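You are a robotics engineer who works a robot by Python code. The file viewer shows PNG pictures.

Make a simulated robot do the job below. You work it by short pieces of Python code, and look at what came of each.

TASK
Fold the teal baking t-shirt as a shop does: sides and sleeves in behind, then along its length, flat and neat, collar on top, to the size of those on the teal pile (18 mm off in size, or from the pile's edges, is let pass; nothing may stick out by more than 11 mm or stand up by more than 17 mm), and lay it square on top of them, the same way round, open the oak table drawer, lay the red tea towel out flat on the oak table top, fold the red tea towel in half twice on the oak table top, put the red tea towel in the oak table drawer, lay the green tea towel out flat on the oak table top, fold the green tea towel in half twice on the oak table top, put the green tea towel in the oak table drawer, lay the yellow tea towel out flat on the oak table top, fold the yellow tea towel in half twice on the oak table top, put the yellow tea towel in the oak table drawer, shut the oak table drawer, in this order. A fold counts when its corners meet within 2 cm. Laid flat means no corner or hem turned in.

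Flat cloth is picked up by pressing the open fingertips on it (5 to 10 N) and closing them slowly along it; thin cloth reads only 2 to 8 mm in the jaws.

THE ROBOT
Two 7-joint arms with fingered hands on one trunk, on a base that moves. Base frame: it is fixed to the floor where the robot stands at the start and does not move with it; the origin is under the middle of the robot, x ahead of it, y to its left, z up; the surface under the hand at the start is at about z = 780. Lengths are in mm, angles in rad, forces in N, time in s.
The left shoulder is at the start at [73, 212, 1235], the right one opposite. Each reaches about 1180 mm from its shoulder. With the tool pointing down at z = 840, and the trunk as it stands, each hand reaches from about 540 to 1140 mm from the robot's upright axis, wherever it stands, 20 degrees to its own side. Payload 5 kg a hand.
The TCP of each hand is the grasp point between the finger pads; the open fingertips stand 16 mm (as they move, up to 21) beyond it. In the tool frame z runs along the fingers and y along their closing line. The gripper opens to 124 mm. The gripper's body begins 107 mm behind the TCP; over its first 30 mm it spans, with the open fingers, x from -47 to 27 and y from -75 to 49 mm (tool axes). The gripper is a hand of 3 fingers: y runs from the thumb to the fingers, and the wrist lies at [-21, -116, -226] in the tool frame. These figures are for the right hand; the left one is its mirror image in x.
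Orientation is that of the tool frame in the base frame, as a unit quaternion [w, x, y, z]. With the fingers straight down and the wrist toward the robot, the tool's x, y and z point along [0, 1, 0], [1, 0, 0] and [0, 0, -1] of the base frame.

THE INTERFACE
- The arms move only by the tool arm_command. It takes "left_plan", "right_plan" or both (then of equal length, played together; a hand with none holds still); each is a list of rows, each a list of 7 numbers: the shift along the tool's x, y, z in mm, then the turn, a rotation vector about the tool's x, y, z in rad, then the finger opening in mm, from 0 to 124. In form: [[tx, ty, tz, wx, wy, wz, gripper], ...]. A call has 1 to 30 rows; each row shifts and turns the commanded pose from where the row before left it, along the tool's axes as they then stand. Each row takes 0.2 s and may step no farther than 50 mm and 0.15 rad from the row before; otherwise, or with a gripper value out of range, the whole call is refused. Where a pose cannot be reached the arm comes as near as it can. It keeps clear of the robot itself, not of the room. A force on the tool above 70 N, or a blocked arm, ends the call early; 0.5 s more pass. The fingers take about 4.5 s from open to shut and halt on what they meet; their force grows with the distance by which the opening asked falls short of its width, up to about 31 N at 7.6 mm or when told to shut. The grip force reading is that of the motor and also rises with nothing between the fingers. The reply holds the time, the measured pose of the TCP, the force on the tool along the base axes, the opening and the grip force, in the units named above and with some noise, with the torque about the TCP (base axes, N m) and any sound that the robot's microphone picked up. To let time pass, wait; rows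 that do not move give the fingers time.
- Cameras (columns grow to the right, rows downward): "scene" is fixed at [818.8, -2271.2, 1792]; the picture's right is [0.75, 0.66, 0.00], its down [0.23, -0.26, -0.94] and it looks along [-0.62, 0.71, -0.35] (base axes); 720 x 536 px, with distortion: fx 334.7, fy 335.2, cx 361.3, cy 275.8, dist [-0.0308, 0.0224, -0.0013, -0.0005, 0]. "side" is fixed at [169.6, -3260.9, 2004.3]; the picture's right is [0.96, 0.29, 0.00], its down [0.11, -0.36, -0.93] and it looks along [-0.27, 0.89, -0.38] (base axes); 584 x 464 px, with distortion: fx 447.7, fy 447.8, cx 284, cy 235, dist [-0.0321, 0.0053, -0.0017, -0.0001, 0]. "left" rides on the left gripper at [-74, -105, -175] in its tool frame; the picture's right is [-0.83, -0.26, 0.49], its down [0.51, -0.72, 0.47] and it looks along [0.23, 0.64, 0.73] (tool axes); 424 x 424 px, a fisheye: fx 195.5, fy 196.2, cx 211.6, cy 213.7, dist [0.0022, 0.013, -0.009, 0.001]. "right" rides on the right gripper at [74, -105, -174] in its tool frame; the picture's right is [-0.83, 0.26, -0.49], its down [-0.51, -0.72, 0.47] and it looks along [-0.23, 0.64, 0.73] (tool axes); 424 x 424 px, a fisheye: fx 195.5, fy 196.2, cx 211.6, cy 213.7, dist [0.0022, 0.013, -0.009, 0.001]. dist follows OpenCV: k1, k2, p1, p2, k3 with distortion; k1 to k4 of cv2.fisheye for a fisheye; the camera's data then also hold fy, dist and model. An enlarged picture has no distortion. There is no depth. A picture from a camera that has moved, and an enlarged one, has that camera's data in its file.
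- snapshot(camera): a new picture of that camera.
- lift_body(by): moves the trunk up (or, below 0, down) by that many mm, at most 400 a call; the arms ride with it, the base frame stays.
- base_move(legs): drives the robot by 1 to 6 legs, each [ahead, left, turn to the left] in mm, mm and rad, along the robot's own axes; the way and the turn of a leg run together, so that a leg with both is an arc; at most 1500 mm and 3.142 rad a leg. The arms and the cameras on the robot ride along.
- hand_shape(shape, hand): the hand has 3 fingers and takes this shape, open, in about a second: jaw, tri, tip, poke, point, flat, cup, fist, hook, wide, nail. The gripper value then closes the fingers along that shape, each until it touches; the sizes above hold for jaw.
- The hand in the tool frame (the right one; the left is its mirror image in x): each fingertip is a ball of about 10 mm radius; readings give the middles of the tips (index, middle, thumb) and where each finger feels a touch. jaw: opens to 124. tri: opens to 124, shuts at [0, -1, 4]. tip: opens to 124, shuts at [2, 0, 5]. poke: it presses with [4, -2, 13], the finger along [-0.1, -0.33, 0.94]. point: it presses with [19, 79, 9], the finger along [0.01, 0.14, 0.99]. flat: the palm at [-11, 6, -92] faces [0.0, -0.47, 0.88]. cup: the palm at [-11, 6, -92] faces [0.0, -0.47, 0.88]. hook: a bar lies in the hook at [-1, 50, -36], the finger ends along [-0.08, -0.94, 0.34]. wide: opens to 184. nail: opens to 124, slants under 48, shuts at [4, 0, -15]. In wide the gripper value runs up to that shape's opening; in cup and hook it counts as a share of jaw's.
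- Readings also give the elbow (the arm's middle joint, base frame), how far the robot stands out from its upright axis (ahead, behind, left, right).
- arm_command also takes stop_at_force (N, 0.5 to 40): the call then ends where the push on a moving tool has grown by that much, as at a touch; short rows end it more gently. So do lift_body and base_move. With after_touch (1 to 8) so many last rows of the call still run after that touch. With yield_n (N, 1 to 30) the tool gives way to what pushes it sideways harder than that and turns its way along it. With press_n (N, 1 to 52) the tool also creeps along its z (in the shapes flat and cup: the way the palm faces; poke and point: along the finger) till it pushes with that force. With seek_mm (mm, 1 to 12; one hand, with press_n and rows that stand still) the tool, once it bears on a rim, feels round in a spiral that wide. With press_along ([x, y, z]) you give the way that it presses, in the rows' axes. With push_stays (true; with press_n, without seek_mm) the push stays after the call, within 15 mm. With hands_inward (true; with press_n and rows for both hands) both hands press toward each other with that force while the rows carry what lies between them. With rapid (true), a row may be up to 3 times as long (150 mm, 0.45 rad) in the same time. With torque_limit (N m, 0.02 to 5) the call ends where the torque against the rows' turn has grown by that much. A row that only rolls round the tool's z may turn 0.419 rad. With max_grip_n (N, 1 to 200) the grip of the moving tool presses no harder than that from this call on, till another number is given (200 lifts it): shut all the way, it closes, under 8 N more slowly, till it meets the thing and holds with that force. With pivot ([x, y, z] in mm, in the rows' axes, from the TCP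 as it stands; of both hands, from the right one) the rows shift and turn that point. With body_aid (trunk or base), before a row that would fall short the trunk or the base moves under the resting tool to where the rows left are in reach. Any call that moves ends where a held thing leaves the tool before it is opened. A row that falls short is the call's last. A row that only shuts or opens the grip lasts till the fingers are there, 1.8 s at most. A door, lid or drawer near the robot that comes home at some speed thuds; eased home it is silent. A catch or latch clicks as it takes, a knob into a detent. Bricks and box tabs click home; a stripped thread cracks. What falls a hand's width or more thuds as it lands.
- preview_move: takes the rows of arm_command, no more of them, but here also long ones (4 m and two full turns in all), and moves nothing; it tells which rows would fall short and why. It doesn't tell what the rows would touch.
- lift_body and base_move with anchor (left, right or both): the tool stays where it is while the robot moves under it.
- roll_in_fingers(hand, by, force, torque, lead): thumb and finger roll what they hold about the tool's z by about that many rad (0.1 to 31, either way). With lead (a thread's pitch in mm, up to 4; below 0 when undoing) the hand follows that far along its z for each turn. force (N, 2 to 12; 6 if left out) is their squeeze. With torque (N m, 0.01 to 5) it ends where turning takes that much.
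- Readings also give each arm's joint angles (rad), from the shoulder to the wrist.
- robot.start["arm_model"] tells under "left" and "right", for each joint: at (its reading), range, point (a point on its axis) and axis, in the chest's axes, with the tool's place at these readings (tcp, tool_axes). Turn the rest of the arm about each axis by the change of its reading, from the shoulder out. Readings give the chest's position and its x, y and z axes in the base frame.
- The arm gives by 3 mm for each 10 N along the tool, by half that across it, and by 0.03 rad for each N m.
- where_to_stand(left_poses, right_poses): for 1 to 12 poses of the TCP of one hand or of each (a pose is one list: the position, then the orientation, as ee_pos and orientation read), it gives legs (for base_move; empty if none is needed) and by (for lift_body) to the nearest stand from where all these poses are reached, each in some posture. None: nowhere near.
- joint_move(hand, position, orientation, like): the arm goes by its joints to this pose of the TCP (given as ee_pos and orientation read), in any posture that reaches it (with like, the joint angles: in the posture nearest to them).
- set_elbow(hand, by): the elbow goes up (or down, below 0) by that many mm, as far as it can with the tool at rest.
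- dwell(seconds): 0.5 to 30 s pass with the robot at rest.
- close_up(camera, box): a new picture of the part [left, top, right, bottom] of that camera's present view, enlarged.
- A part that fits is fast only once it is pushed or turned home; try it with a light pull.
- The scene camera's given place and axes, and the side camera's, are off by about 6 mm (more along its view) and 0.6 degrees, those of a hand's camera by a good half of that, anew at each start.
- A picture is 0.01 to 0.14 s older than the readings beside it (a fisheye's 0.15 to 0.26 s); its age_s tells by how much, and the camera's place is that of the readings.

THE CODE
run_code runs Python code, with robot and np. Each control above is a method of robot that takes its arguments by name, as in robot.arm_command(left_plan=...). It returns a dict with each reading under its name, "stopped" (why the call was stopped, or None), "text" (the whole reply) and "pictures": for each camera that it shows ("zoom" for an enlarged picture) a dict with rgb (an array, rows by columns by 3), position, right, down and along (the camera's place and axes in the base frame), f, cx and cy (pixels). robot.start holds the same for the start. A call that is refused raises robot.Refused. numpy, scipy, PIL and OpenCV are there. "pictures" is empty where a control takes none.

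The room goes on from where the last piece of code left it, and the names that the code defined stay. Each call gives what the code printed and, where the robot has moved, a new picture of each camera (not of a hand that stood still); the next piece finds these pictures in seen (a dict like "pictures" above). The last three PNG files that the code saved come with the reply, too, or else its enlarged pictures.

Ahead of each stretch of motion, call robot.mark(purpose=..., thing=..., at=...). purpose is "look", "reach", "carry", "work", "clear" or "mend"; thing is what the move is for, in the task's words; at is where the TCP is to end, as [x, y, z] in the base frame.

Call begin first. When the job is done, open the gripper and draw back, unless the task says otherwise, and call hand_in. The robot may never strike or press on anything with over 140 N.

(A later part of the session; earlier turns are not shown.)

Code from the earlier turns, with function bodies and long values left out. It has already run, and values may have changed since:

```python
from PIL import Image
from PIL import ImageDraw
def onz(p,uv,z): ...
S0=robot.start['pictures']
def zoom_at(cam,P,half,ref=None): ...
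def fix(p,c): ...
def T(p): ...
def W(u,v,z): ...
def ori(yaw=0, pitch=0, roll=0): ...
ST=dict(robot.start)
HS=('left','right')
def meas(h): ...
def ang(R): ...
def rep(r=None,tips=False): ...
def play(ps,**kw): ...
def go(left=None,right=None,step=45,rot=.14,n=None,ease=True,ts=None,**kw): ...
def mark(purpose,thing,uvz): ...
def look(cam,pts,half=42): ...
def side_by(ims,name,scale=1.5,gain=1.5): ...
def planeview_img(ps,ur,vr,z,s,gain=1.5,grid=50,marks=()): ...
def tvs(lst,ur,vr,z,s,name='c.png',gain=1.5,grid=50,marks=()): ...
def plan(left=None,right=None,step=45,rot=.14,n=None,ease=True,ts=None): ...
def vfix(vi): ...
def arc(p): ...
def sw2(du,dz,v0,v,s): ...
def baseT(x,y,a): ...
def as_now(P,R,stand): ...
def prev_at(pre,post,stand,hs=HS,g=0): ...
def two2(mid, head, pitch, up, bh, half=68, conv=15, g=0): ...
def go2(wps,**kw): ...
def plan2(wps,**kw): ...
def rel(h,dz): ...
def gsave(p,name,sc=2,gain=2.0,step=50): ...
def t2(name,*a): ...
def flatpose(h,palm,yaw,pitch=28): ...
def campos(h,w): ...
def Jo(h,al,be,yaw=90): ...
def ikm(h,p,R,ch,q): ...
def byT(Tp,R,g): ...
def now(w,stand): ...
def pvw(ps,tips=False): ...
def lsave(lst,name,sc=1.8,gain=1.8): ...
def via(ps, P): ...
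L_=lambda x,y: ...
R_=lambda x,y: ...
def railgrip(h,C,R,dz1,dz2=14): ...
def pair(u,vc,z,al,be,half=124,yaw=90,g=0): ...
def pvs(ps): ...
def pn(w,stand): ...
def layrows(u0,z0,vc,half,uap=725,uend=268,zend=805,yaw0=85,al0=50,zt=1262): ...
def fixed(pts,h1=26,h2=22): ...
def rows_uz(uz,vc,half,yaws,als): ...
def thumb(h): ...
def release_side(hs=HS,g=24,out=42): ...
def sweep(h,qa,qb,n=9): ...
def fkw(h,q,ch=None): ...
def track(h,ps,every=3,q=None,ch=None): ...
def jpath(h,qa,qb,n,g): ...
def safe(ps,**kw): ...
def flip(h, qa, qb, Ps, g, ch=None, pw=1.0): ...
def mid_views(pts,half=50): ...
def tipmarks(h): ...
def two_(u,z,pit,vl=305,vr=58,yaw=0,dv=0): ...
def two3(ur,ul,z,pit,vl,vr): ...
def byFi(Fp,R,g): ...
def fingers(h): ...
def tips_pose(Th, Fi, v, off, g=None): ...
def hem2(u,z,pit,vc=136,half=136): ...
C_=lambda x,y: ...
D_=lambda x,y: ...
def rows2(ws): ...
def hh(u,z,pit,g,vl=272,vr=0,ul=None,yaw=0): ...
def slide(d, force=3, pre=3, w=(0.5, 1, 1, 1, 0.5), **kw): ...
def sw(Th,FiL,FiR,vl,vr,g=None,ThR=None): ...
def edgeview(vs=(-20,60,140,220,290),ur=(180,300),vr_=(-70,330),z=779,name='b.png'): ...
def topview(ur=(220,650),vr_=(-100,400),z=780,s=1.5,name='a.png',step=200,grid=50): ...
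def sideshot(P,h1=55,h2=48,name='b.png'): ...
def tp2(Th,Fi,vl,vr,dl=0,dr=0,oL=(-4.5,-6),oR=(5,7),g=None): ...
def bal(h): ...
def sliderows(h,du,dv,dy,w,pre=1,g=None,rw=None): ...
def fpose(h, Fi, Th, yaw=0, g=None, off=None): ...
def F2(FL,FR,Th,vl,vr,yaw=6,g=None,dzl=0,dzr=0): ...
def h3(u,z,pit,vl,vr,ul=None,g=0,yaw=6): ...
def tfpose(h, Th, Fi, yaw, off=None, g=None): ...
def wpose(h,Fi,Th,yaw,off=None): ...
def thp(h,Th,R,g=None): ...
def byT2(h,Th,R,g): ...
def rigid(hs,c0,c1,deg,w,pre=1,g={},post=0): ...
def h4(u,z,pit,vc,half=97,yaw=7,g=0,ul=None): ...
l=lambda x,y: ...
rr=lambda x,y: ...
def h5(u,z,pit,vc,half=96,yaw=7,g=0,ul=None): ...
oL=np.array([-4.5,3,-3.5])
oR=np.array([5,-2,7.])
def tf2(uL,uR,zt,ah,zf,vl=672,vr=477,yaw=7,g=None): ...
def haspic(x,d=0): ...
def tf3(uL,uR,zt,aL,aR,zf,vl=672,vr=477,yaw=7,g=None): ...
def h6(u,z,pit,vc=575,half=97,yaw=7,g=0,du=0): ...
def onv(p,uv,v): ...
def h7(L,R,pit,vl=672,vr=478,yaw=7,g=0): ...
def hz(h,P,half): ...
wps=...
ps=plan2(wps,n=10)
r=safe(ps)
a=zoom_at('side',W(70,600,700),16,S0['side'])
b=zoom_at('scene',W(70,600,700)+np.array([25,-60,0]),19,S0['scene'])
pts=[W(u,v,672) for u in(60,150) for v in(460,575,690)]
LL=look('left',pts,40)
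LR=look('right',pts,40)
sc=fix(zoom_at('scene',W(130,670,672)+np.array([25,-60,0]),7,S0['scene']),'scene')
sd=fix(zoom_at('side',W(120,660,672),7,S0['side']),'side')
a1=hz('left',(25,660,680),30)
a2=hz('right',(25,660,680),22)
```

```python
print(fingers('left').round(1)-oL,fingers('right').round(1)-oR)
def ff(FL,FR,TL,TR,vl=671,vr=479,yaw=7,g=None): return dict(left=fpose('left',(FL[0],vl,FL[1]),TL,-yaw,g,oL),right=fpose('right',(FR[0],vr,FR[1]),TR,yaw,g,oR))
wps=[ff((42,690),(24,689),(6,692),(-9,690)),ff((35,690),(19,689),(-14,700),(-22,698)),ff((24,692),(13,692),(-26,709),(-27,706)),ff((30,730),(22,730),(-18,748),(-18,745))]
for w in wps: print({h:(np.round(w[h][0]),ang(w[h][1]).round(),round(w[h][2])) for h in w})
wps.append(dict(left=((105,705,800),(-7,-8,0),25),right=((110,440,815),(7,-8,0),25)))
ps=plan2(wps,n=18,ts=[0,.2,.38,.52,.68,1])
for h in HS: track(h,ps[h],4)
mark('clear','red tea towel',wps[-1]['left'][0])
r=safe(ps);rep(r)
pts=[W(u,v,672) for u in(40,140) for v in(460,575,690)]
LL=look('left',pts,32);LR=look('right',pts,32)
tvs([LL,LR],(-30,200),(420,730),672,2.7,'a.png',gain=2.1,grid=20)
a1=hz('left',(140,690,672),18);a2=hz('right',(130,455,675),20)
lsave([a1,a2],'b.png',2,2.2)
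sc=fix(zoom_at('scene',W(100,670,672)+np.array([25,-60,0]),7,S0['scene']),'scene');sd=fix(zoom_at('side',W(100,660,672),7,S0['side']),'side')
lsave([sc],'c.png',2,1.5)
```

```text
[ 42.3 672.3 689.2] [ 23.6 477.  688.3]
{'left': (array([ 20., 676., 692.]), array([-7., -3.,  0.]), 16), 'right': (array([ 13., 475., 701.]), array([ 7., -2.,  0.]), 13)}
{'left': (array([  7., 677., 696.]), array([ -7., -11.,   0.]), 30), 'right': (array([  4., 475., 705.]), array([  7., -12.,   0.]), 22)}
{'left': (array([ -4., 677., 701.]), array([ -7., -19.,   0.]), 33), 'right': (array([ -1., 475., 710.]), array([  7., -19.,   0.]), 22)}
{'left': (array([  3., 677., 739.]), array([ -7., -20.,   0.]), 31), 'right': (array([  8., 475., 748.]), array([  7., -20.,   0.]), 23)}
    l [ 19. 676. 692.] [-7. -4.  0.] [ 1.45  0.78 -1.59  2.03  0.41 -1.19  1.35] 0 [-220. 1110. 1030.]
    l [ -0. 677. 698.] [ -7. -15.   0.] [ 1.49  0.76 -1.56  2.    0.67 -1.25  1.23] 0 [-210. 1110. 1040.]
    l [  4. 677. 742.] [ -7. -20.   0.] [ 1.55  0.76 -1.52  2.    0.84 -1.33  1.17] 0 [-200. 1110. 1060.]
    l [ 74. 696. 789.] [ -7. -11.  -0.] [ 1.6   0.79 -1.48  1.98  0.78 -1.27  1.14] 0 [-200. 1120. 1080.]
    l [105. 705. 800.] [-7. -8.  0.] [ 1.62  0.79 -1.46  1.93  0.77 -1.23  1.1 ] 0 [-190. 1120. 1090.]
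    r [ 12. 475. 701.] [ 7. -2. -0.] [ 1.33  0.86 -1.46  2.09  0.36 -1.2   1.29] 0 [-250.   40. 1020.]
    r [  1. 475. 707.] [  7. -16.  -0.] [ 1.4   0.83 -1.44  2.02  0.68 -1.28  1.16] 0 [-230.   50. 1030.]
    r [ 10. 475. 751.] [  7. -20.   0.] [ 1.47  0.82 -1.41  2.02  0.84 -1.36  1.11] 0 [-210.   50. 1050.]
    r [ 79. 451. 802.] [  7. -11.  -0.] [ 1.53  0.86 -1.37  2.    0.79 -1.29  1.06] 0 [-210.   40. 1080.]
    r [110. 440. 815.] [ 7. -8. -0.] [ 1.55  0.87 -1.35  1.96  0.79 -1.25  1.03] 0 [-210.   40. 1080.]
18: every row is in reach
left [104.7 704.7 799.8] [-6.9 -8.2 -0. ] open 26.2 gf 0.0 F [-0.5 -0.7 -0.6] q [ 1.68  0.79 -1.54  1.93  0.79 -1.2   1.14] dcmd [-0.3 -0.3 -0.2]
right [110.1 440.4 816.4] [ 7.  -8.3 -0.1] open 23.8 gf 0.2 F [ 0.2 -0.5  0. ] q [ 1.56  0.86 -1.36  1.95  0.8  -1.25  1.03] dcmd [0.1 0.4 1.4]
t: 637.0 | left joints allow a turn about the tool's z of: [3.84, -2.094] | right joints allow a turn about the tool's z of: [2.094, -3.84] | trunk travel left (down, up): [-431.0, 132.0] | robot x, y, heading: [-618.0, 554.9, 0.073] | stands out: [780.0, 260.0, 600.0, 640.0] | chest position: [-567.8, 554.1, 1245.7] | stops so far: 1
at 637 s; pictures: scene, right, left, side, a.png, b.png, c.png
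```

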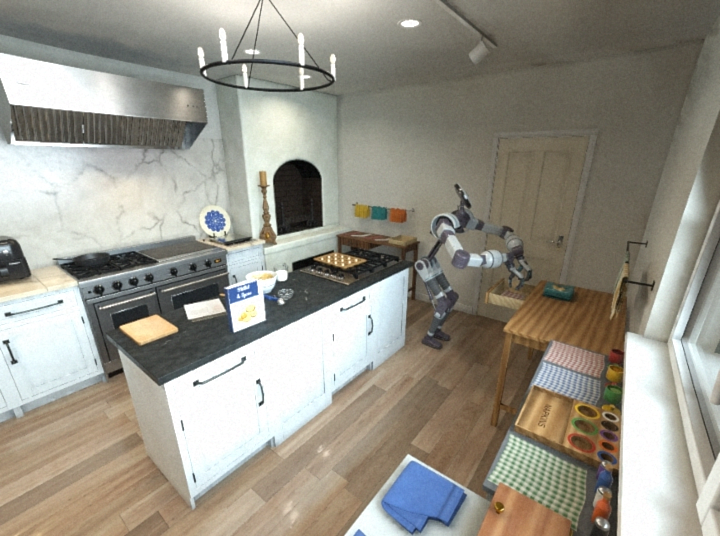

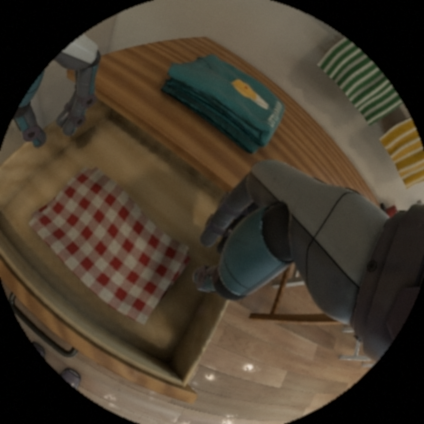

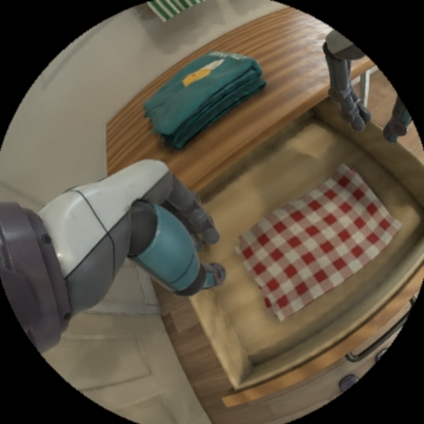

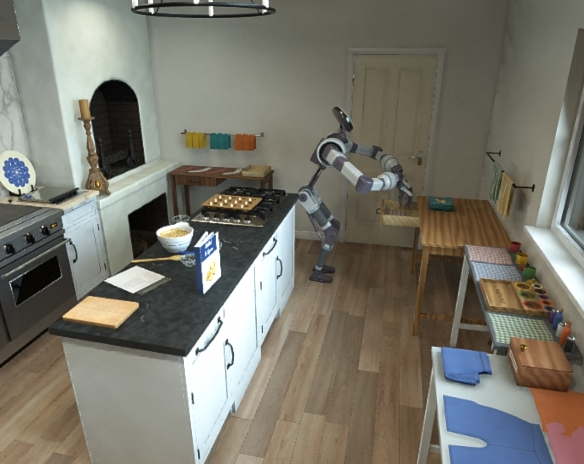

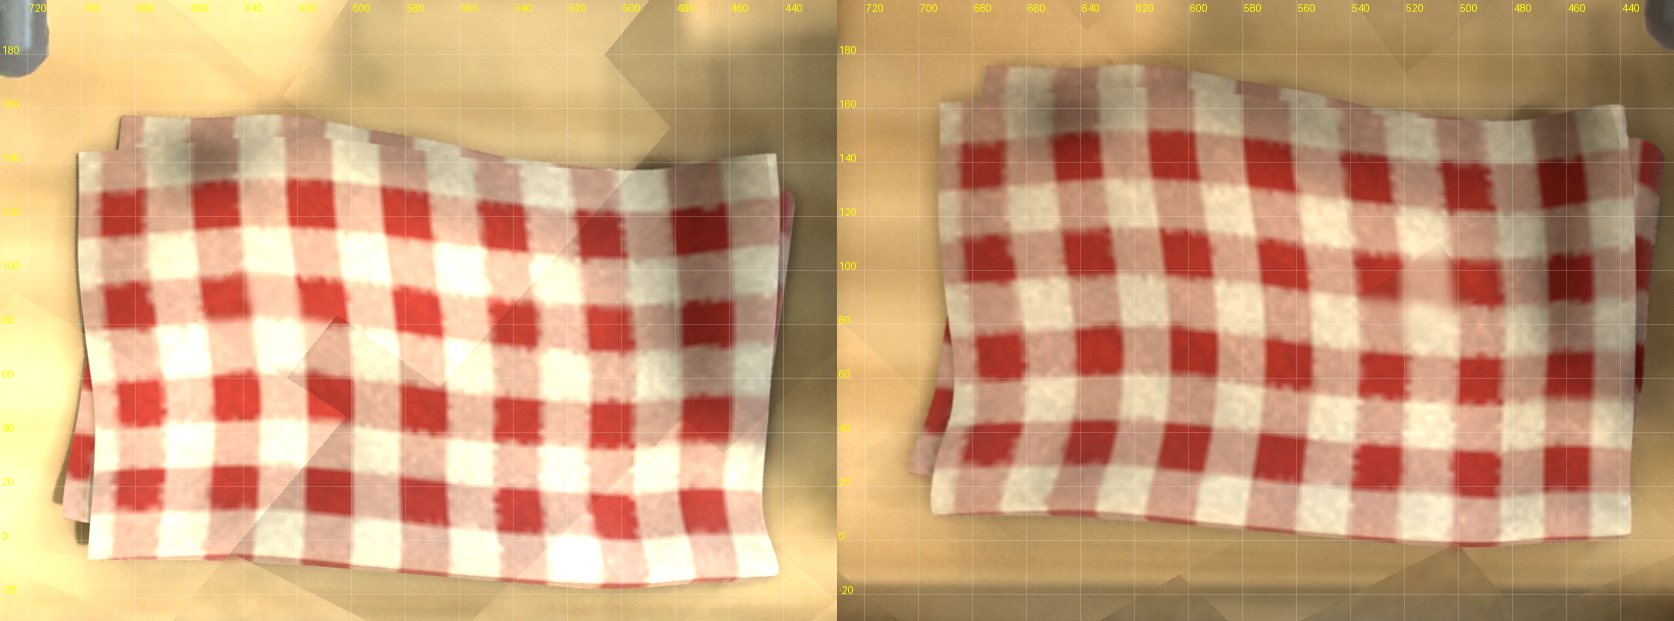

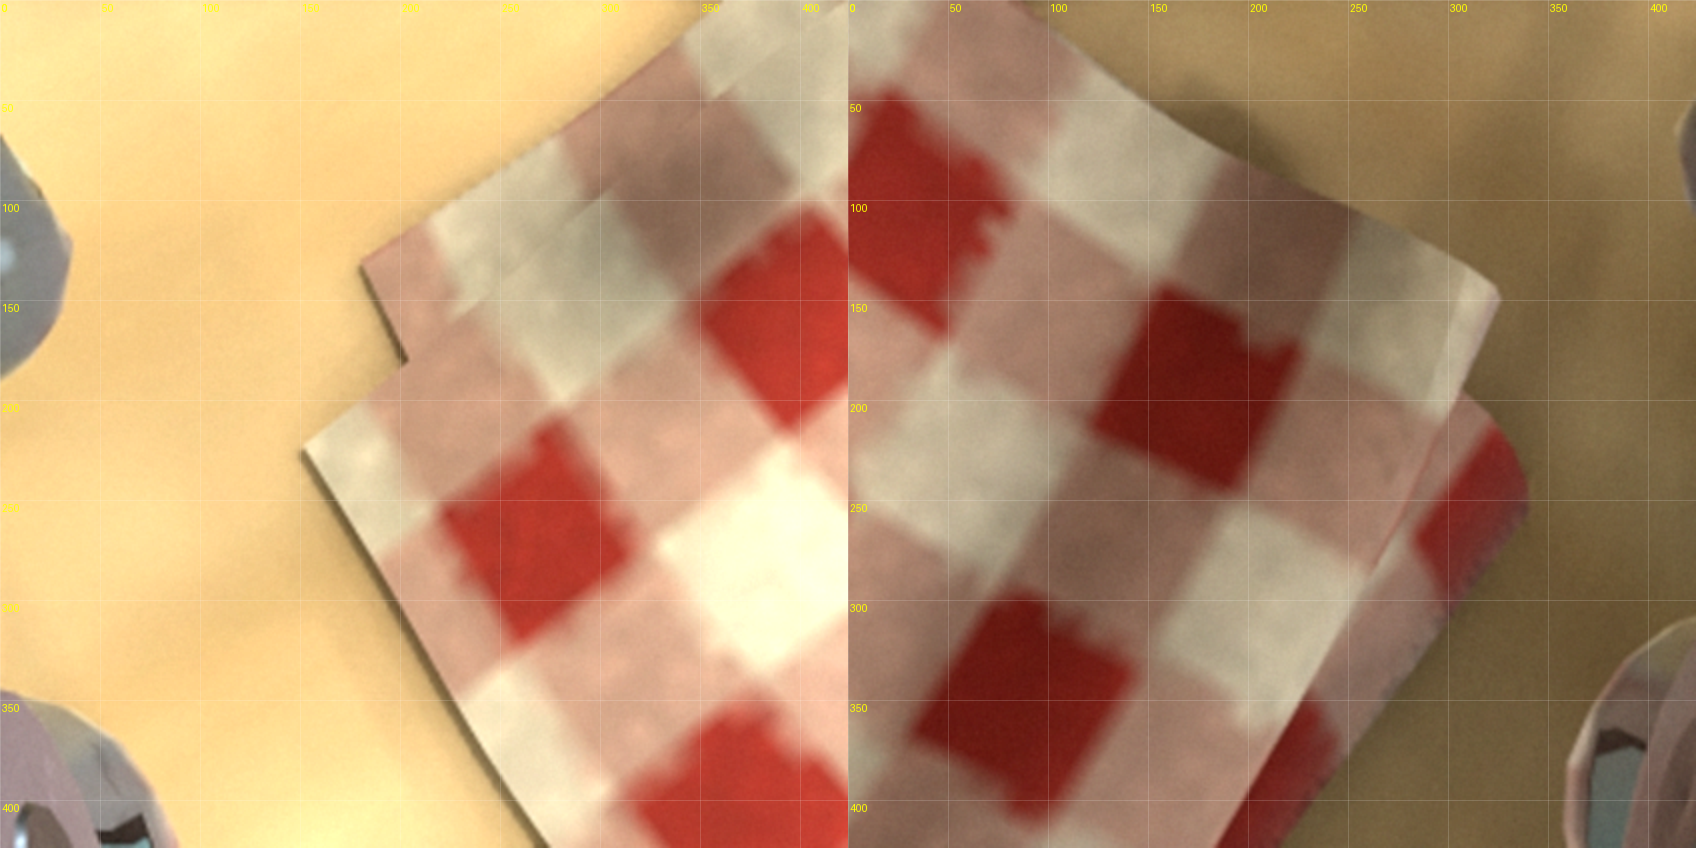

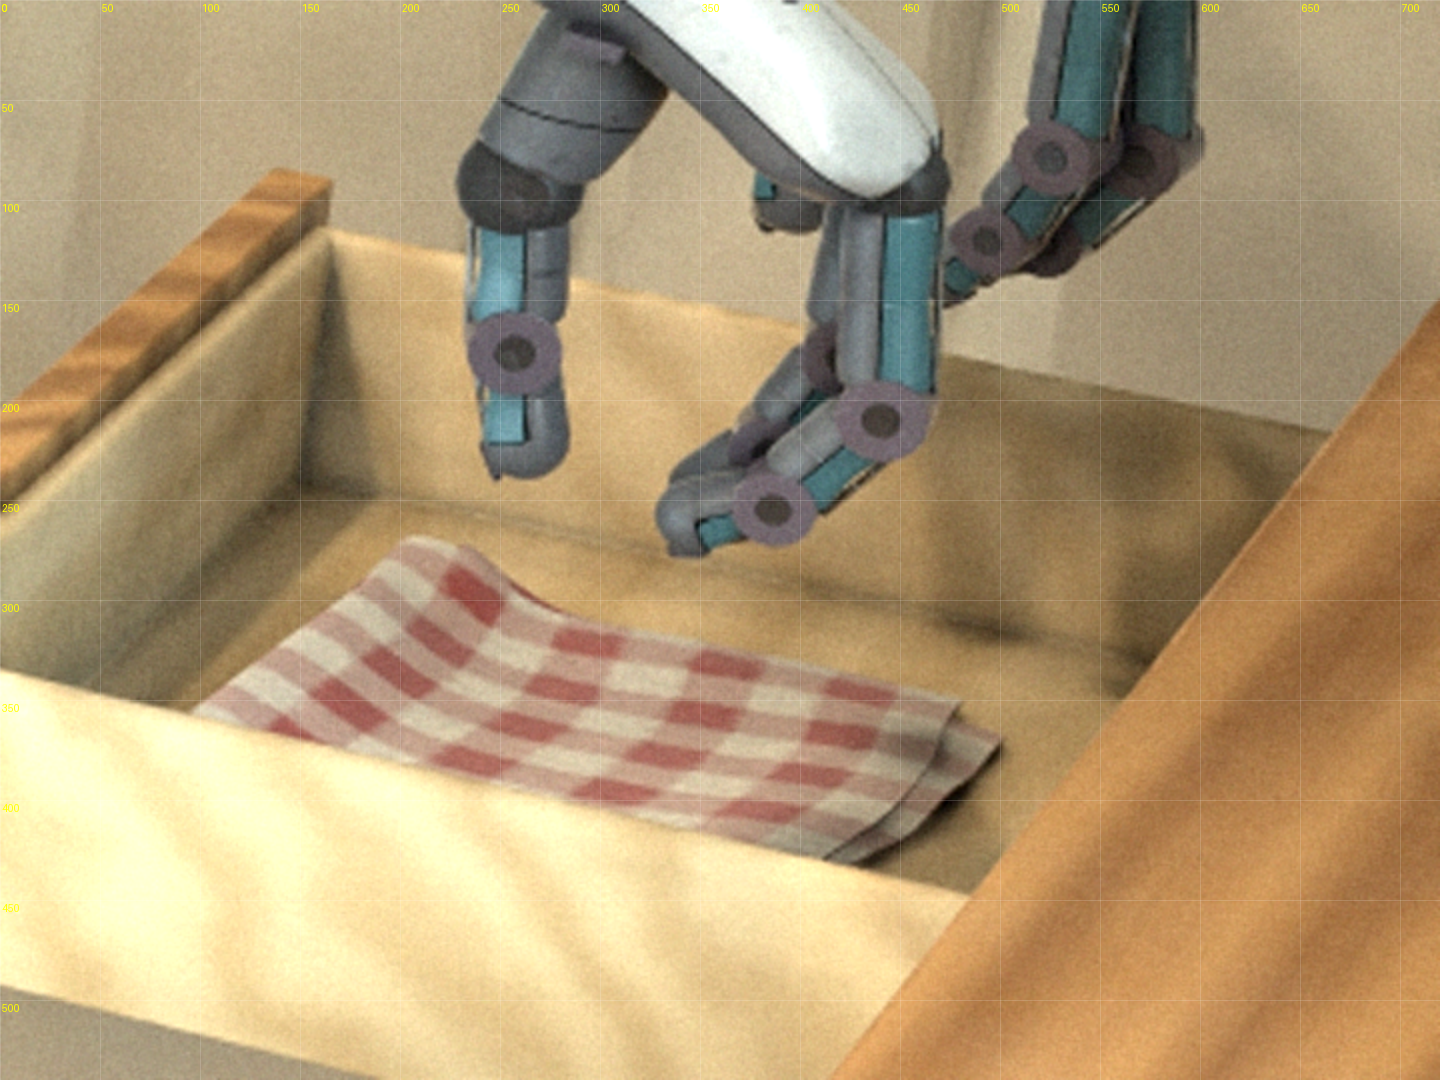

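```python
def nudge(h,Fi,g,yaw,zf,dzt=0):
    # told frame; Fi: point midway on the closing line at the fingers (u,v)
    L=g+20.5;pit=np.degrees(np.arcsin(-dzt/L));R=ori(yaw,pit,0);y=T(R[:,1]);z=T(R[:,2])
    return (np.array([Fi[0],Fi[1],zf])-y*L/2-4.2*z,R,g)
P1=nudge('left',(162,661),26,-50,688,1.5)
ps=plan(left=[((135,690,750),(-35,-4,0),26),P1],n=8);track('left',ps['left'],4)
mark('mend','red tea towel',P1[0])
r=safe(ps);rep(r,True)
def showtips(h,ur,vr,z,s=6,name='a.png',gain=2.0,half=28):
    p,R=meas(h);tp=[p+R@np.array(t) for t in ST[h+'_fingertips']]
    L=look(h,[W(np.mean(ur),np.mean(vr),z)],half)
    im=planeview_img(L,ur,vr,z,s,gain,10);I=Image.fromarray(im);D=ImageDraw.Draw(I)
    for t in tp:
        q=T(t);x=(vr[1]-q[1])*s;y=(ur[1]-q[0])*s;D.ellipse([x-5,y-5,x+5,y+5],outline=(0,255,0),width=2)
    I.save(name);return L
L=showtips('left',(90,200),(610,730),668);lsave([L[1]],'b.png',2.2,2)
```

```text
l [130. 693. 763.] [-30.  -5.  -0.] [ 1.66  0.79 -1.57  1.81  0.88 -0.9   0.68] 0 [-190. 1120. 1100.]
    l [147. 679. 693.] [-50.  -2.   0.] [ 1.61  0.72 -1.62  1.61  1.15 -0.64  0.11] 0 [-180. 1090. 1070.]
8: every row is in reach
left [147.9 678.3 692.6] [-50.   -1.7   0.1] open 26.2 gf 0.0 F [-0.2 -0.6 -0.1] q [ 1.66  0.72 -1.7   1.61  1.16 -0.6   0.14] dcmd [ 0.8 -0.4 -0.3]
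    tips [[-9.8, 22.3, 4.7], [15.0, 21.8, 5.4], [0.3, -23.1, 2.7]] [[154.6, 655.0, 687.2], [173.3, 671.4, 686.6], [133.3, 696.3, 690.6]]
right [109.9 440.6 816.2] [ 7.1 -8.2 -0.1] open 23.8 gf 0.1 F [ 0.2 -0.6 -0.2] q [ 1.56  0.86 -1.36  1.96  0.79 -1.25  1.03] dcmd [-0.1  0.6  1.2]
    tips [[7.8, 22.0, 5.3], [-15.3, 22.1, 5.1], [0.9, -22.6, 4.2]] [[129.7, 450.9, 807.8], [132.7, 428.0, 808.0], [86.9, 438.7, 815.3]]
t: 639.0 | left joints allow a turn about the tool's z of: [2.967, -2.967] | trunk travel left (down, up): [-431.0, 132.0] | robot x, y, heading: [-618.0, 554.9, 0.073] | stands out: [810.0, 260.0, 580.0, 640.0] | chest position: [-567.7, 554.1, 1245.3] | stops so far: 1
at 639 s; pictures: scene, left, side, a.png, b.png
```

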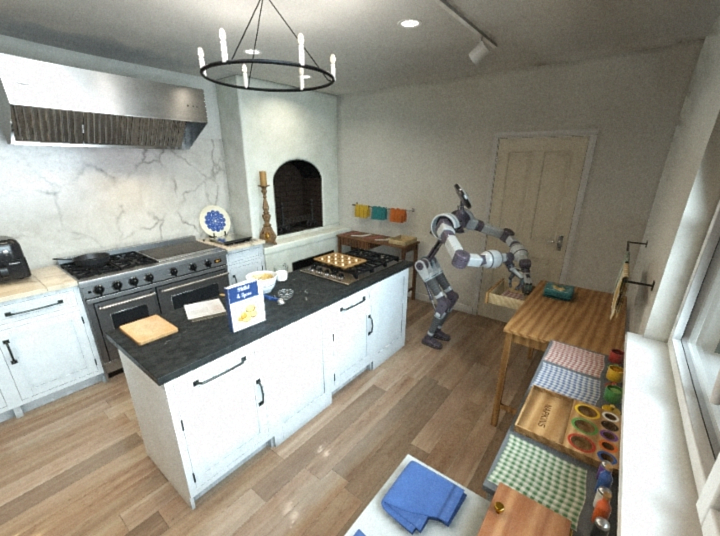

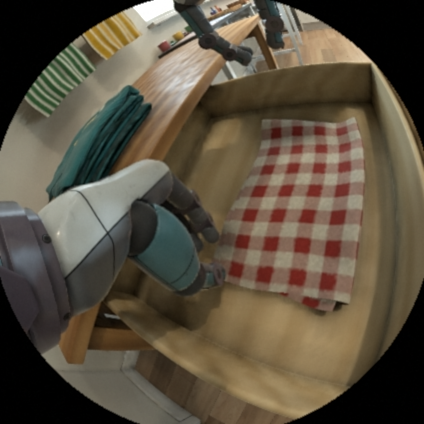

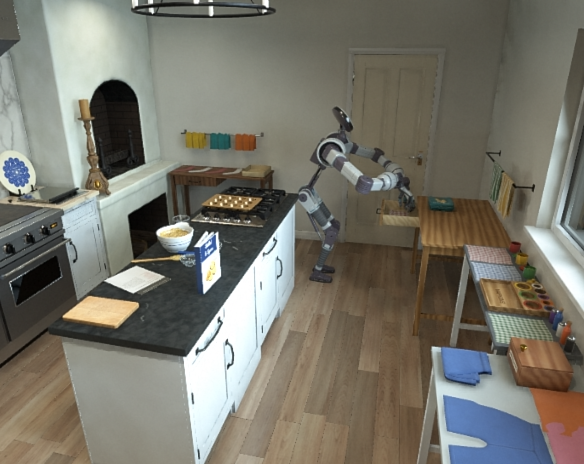

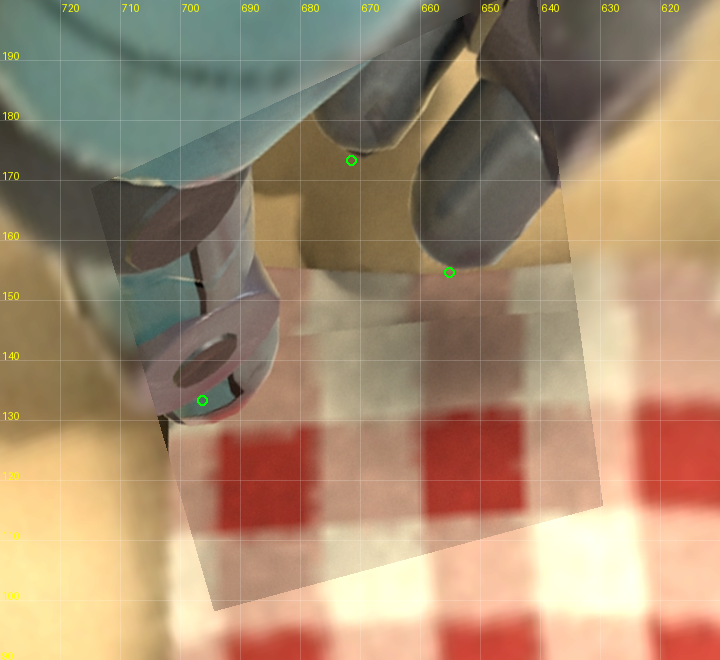

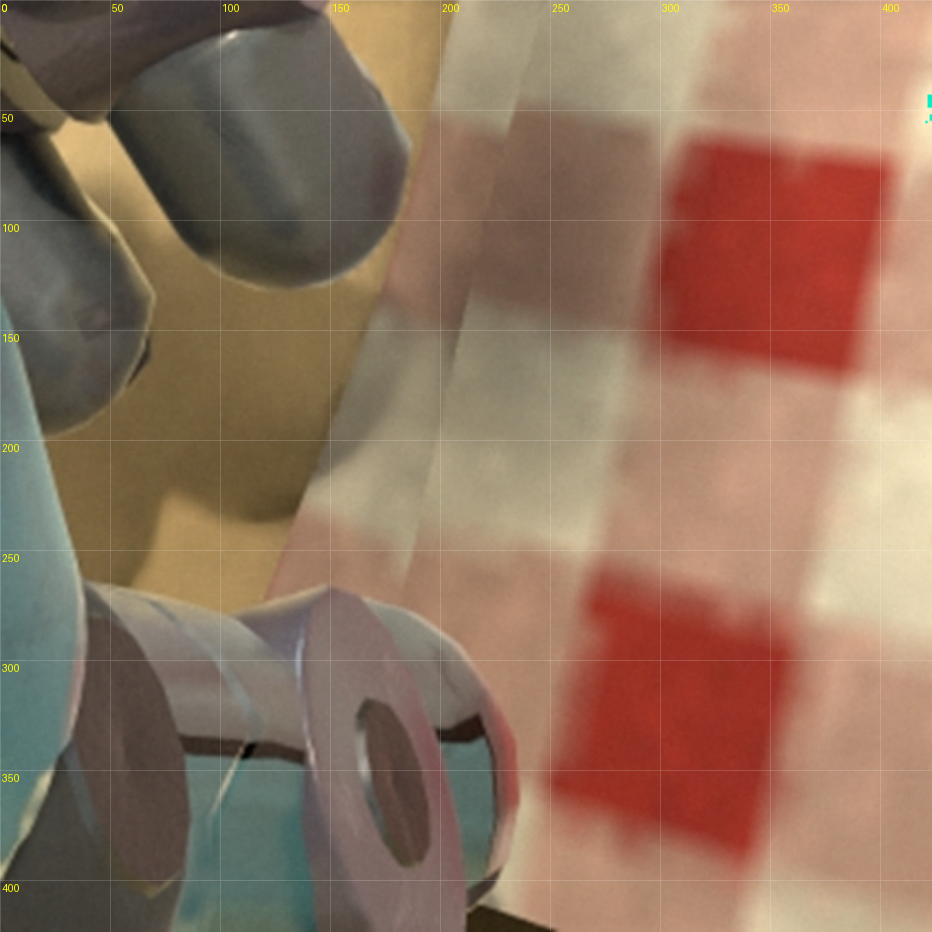

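```python
P2=nudge('left',(164,661.5),26,-50,671,0.5)
r=go(left=[P2],n=6,ease=False,stop_at_force=2.5);rep(r,True)
L=showtips('left',(90,200),(610,730),665)
```

```text
STOPPED stopped in row 6 (left hand): the force on the tool changed by as much as was asked; the commanded pose now lies on the row's line, as far along as the tool got
left [148.9 678.6 678.2] [-49.9  -0.6  -0.1] open 25.4 gf 0.1 F [-0.7 -0.3  1. ] q [ 1.63  0.72 -1.69  1.59  1.15 -0.56  0.13] dcmd [0. 0. 0.]
    tips [[-9.8, 22.3, 4.7], [15.0, 21.8, 5.4], [0.3, -23.1, 2.7]] [[155.7, 655.2, 673.3], [174.4, 671.6, 672.6], [134.3, 696.4, 675.7]]
right [109.4 440.6 816.2] [ 7.1 -8.2 -0.1] open 23.8 gf 0.0 F [ 0.2 -0.7 -0.1] q [ 1.56  0.86 -1.36  1.96  0.79 -1.25  1.03] dcmd [-0.6  0.6  1.2]
    tips [[7.8, 22.0, 5.3], [-15.3, 22.1, 5.1], [0.9, -22.6, 4.2]] [[129.3, 450.9, 807.8], [132.3, 428.0, 808.0], [86.5, 438.6, 815.3]]
t: 641.0 | left joints allow a turn about the tool's z of: [2.967, -2.967] | trunk travel left (down, up): [-431.0, 133.0] | robot x, y, heading: [-618.0, 554.9, 0.073] | stands out: [810.0, 260.0, 580.0, 640.0] | chest position: [-568.1, 554.2, 1245.3] | stops so far: 1 | stopped in row 6 (left hand): the force on the tool changed by as much as was asked; the commanded pose now lies on the row's line, as far along as the tool got
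at 641 s; pictures: scene, left, side, a.png
```

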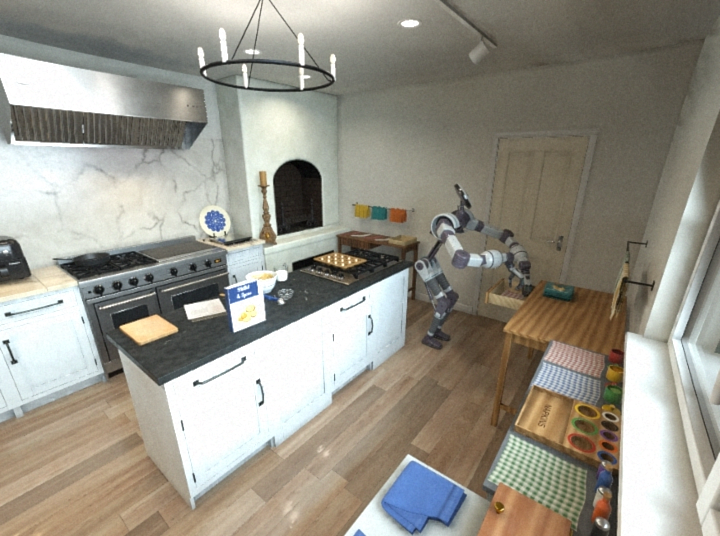

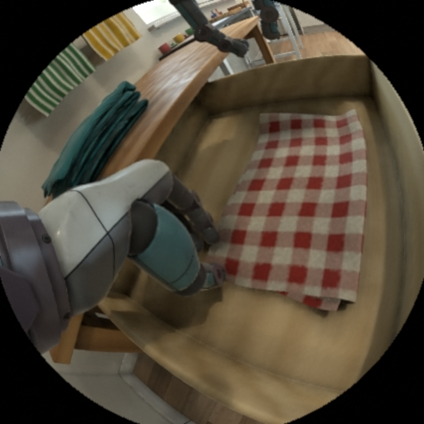

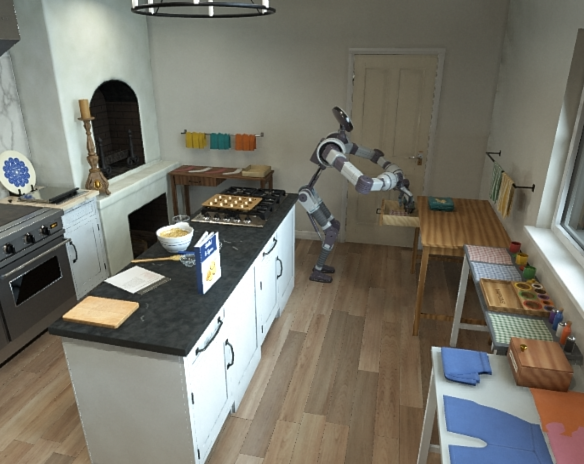

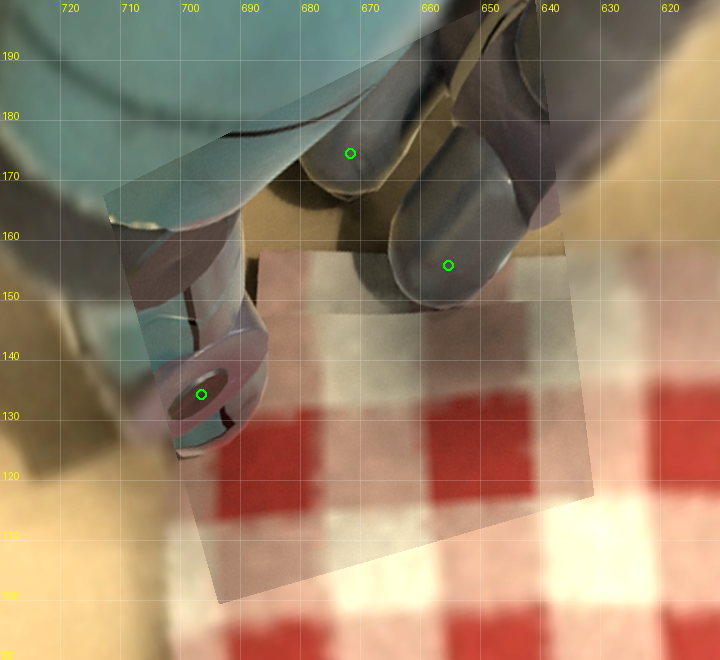

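```python
wp=[nudge('left',(164,662),g,-50,672,-0.5) for g in (26,26,22,18,14,13,13)]
ps={'left':[(W(*p),R,g) for p,R,g in wp]}
mark('mend','red tea towel',wp[-1][0])
r=play(ps);rep(r,True)
L=showtips('left',(90,200),(610,730),665)
```

```text
left [152.7 674.9 676.8] [-49.9   0.6   0.3] open 9.9 gf 4.0 F [-0.3 -0.2  2. ] q [ 1.62  0.71 -1.68  1.58  1.13 -0.55  0.13] dcmd [-0.5  0.   0.9]
    tips [[-8.5, 11.6, 3.4], [15.2, 11.0, 3.5], [-0.6, -8.1, 0.5]] [[153.7, 660.6, 673.5], [171.5, 676.3, 673.5], [147.1, 680.7, 676.2]]
right [109.4 440.6 816.4] [ 7.1 -8.2 -0.1] open 23.8 gf 0.2 F [ 0.3 -0.6  0. ] q [ 1.56  0.86 -1.36  1.96  0.79 -1.25  1.03] dcmd [-0.6  0.6  1.4]
    tips [[7.8, 22.0, 5.3], [-15.3, 22.1, 5.1], [0.9, -22.6, 4.2]] [[129.3, 450.9, 808.0], [132.3, 428.0, 808.2], [86.5, 438.6, 815.5]]
t: 643.2 | left joints allow a turn about the tool's z of: [2.967, -2.967] | trunk travel left (down, up): [-431.0, 133.0] | robot x, y, heading: [-618.0, 554.9, 0.073] | stands out: [810.0, 260.0, 580.0, 640.0] | chest position: [-568.1, 554.2, 1245.3] | stops so far: 1
at 643 s; pictures: scene, left, side, a.png
```

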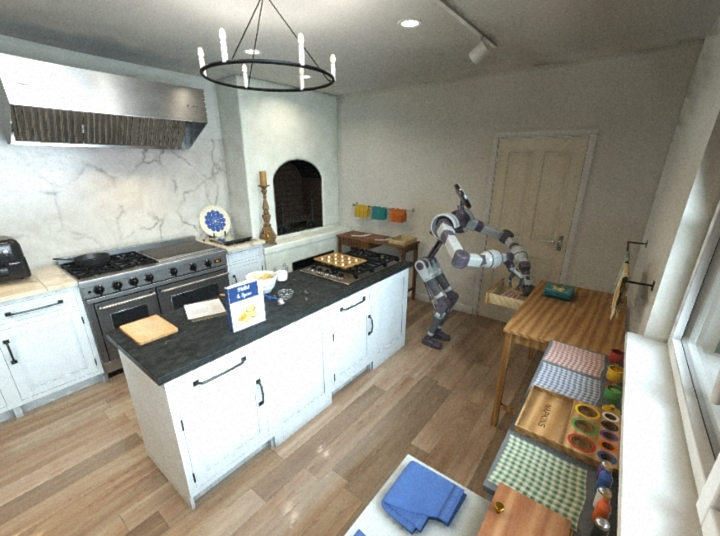

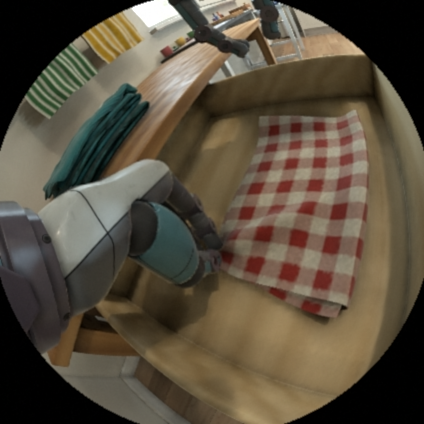

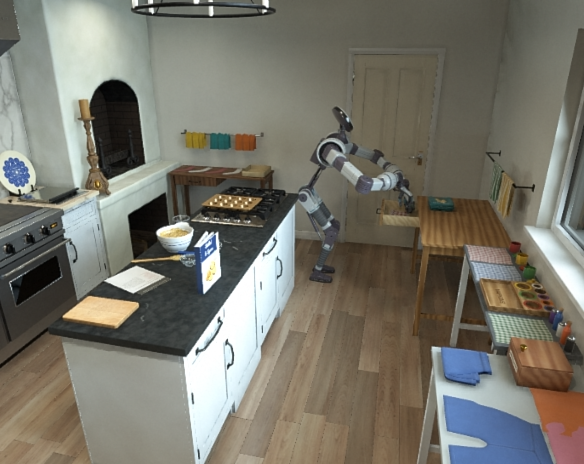

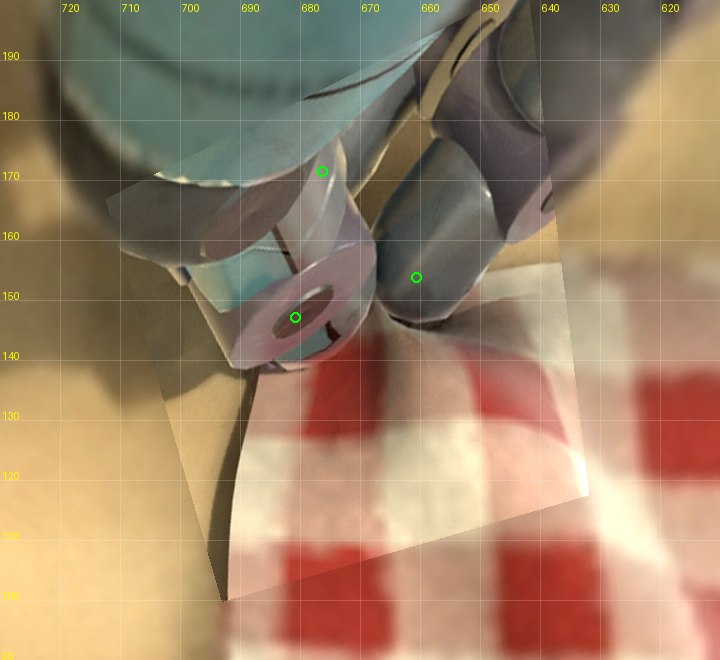

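```python
wp=[nudge('left',(164,662),g,-50,z,-0.5) for g,z in ((14,674),(18,677),(22,683),(26,695))]
ps={'left':[(W(*p),R,g) for p,R,g in wp]}
play(ps)
ps=plan(left=[((135,690,750),(-35,-4,0),30),((110,700,800),(-10,-8,0),30)],n=7)
mark('clear','red tea towel',(110,700,800))
r=safe(ps);rep(r)
pts=[W(u,v,672) for u in(40,140) for v in(460,575,690)]
LL=look('left',pts,32)
tvs([LL],(-30,200),(420,730),668,4,'a.png',gain=2.1,grid=20)
a1=hz('left',(140,680,672),18);a2=hz('right',(140,680,675),14)
lsave([a1,a2],'b.png',2,2.1)
sc=fix(zoom_at('scene',W(100,670,672)+np.array([25,-60,0]),7,S0['scene']),'scene');sd=fix(zoom_at('side',W(100,660,672),7,S0['side']),'side')
lsave([sc],'c.png',2,1.5)
```

```text
7: every row is in reach
left [109.4 699.5 799.5] [-10.   -8.1   0. ] open 28.6 gf 0.0 F [-0.6 -0.2 -1.2] q [ 1.68  0.79 -1.53  1.92  0.8  -1.18  1.07] dcmd [-0.6 -0.5 -0.5]
right [109.6 440.3 815.9] [ 7.1 -8.2 -0.1] open 23.8 gf 0.0 F [ 0.3 -0.6 -0.2] q [ 1.56  0.86 -1.36  1.96  0.79 -1.25  1.03] dcmd [-0.4  0.3  0.9]
t: 646.4 | left joints allow a turn about the tool's z of: [3.665, -2.094] | trunk travel left (down, up): [-431.0, 133.0] | robot x, y, heading: [-618.0, 554.9, 0.073] | stands out: [780.0, 260.0, 600.0, 640.0] | chest position: [-567.9, 553.9, 1245.8] | stops so far: 1
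at 646 s; pictures: scene, left, side, a.png, b.png, c.png
```

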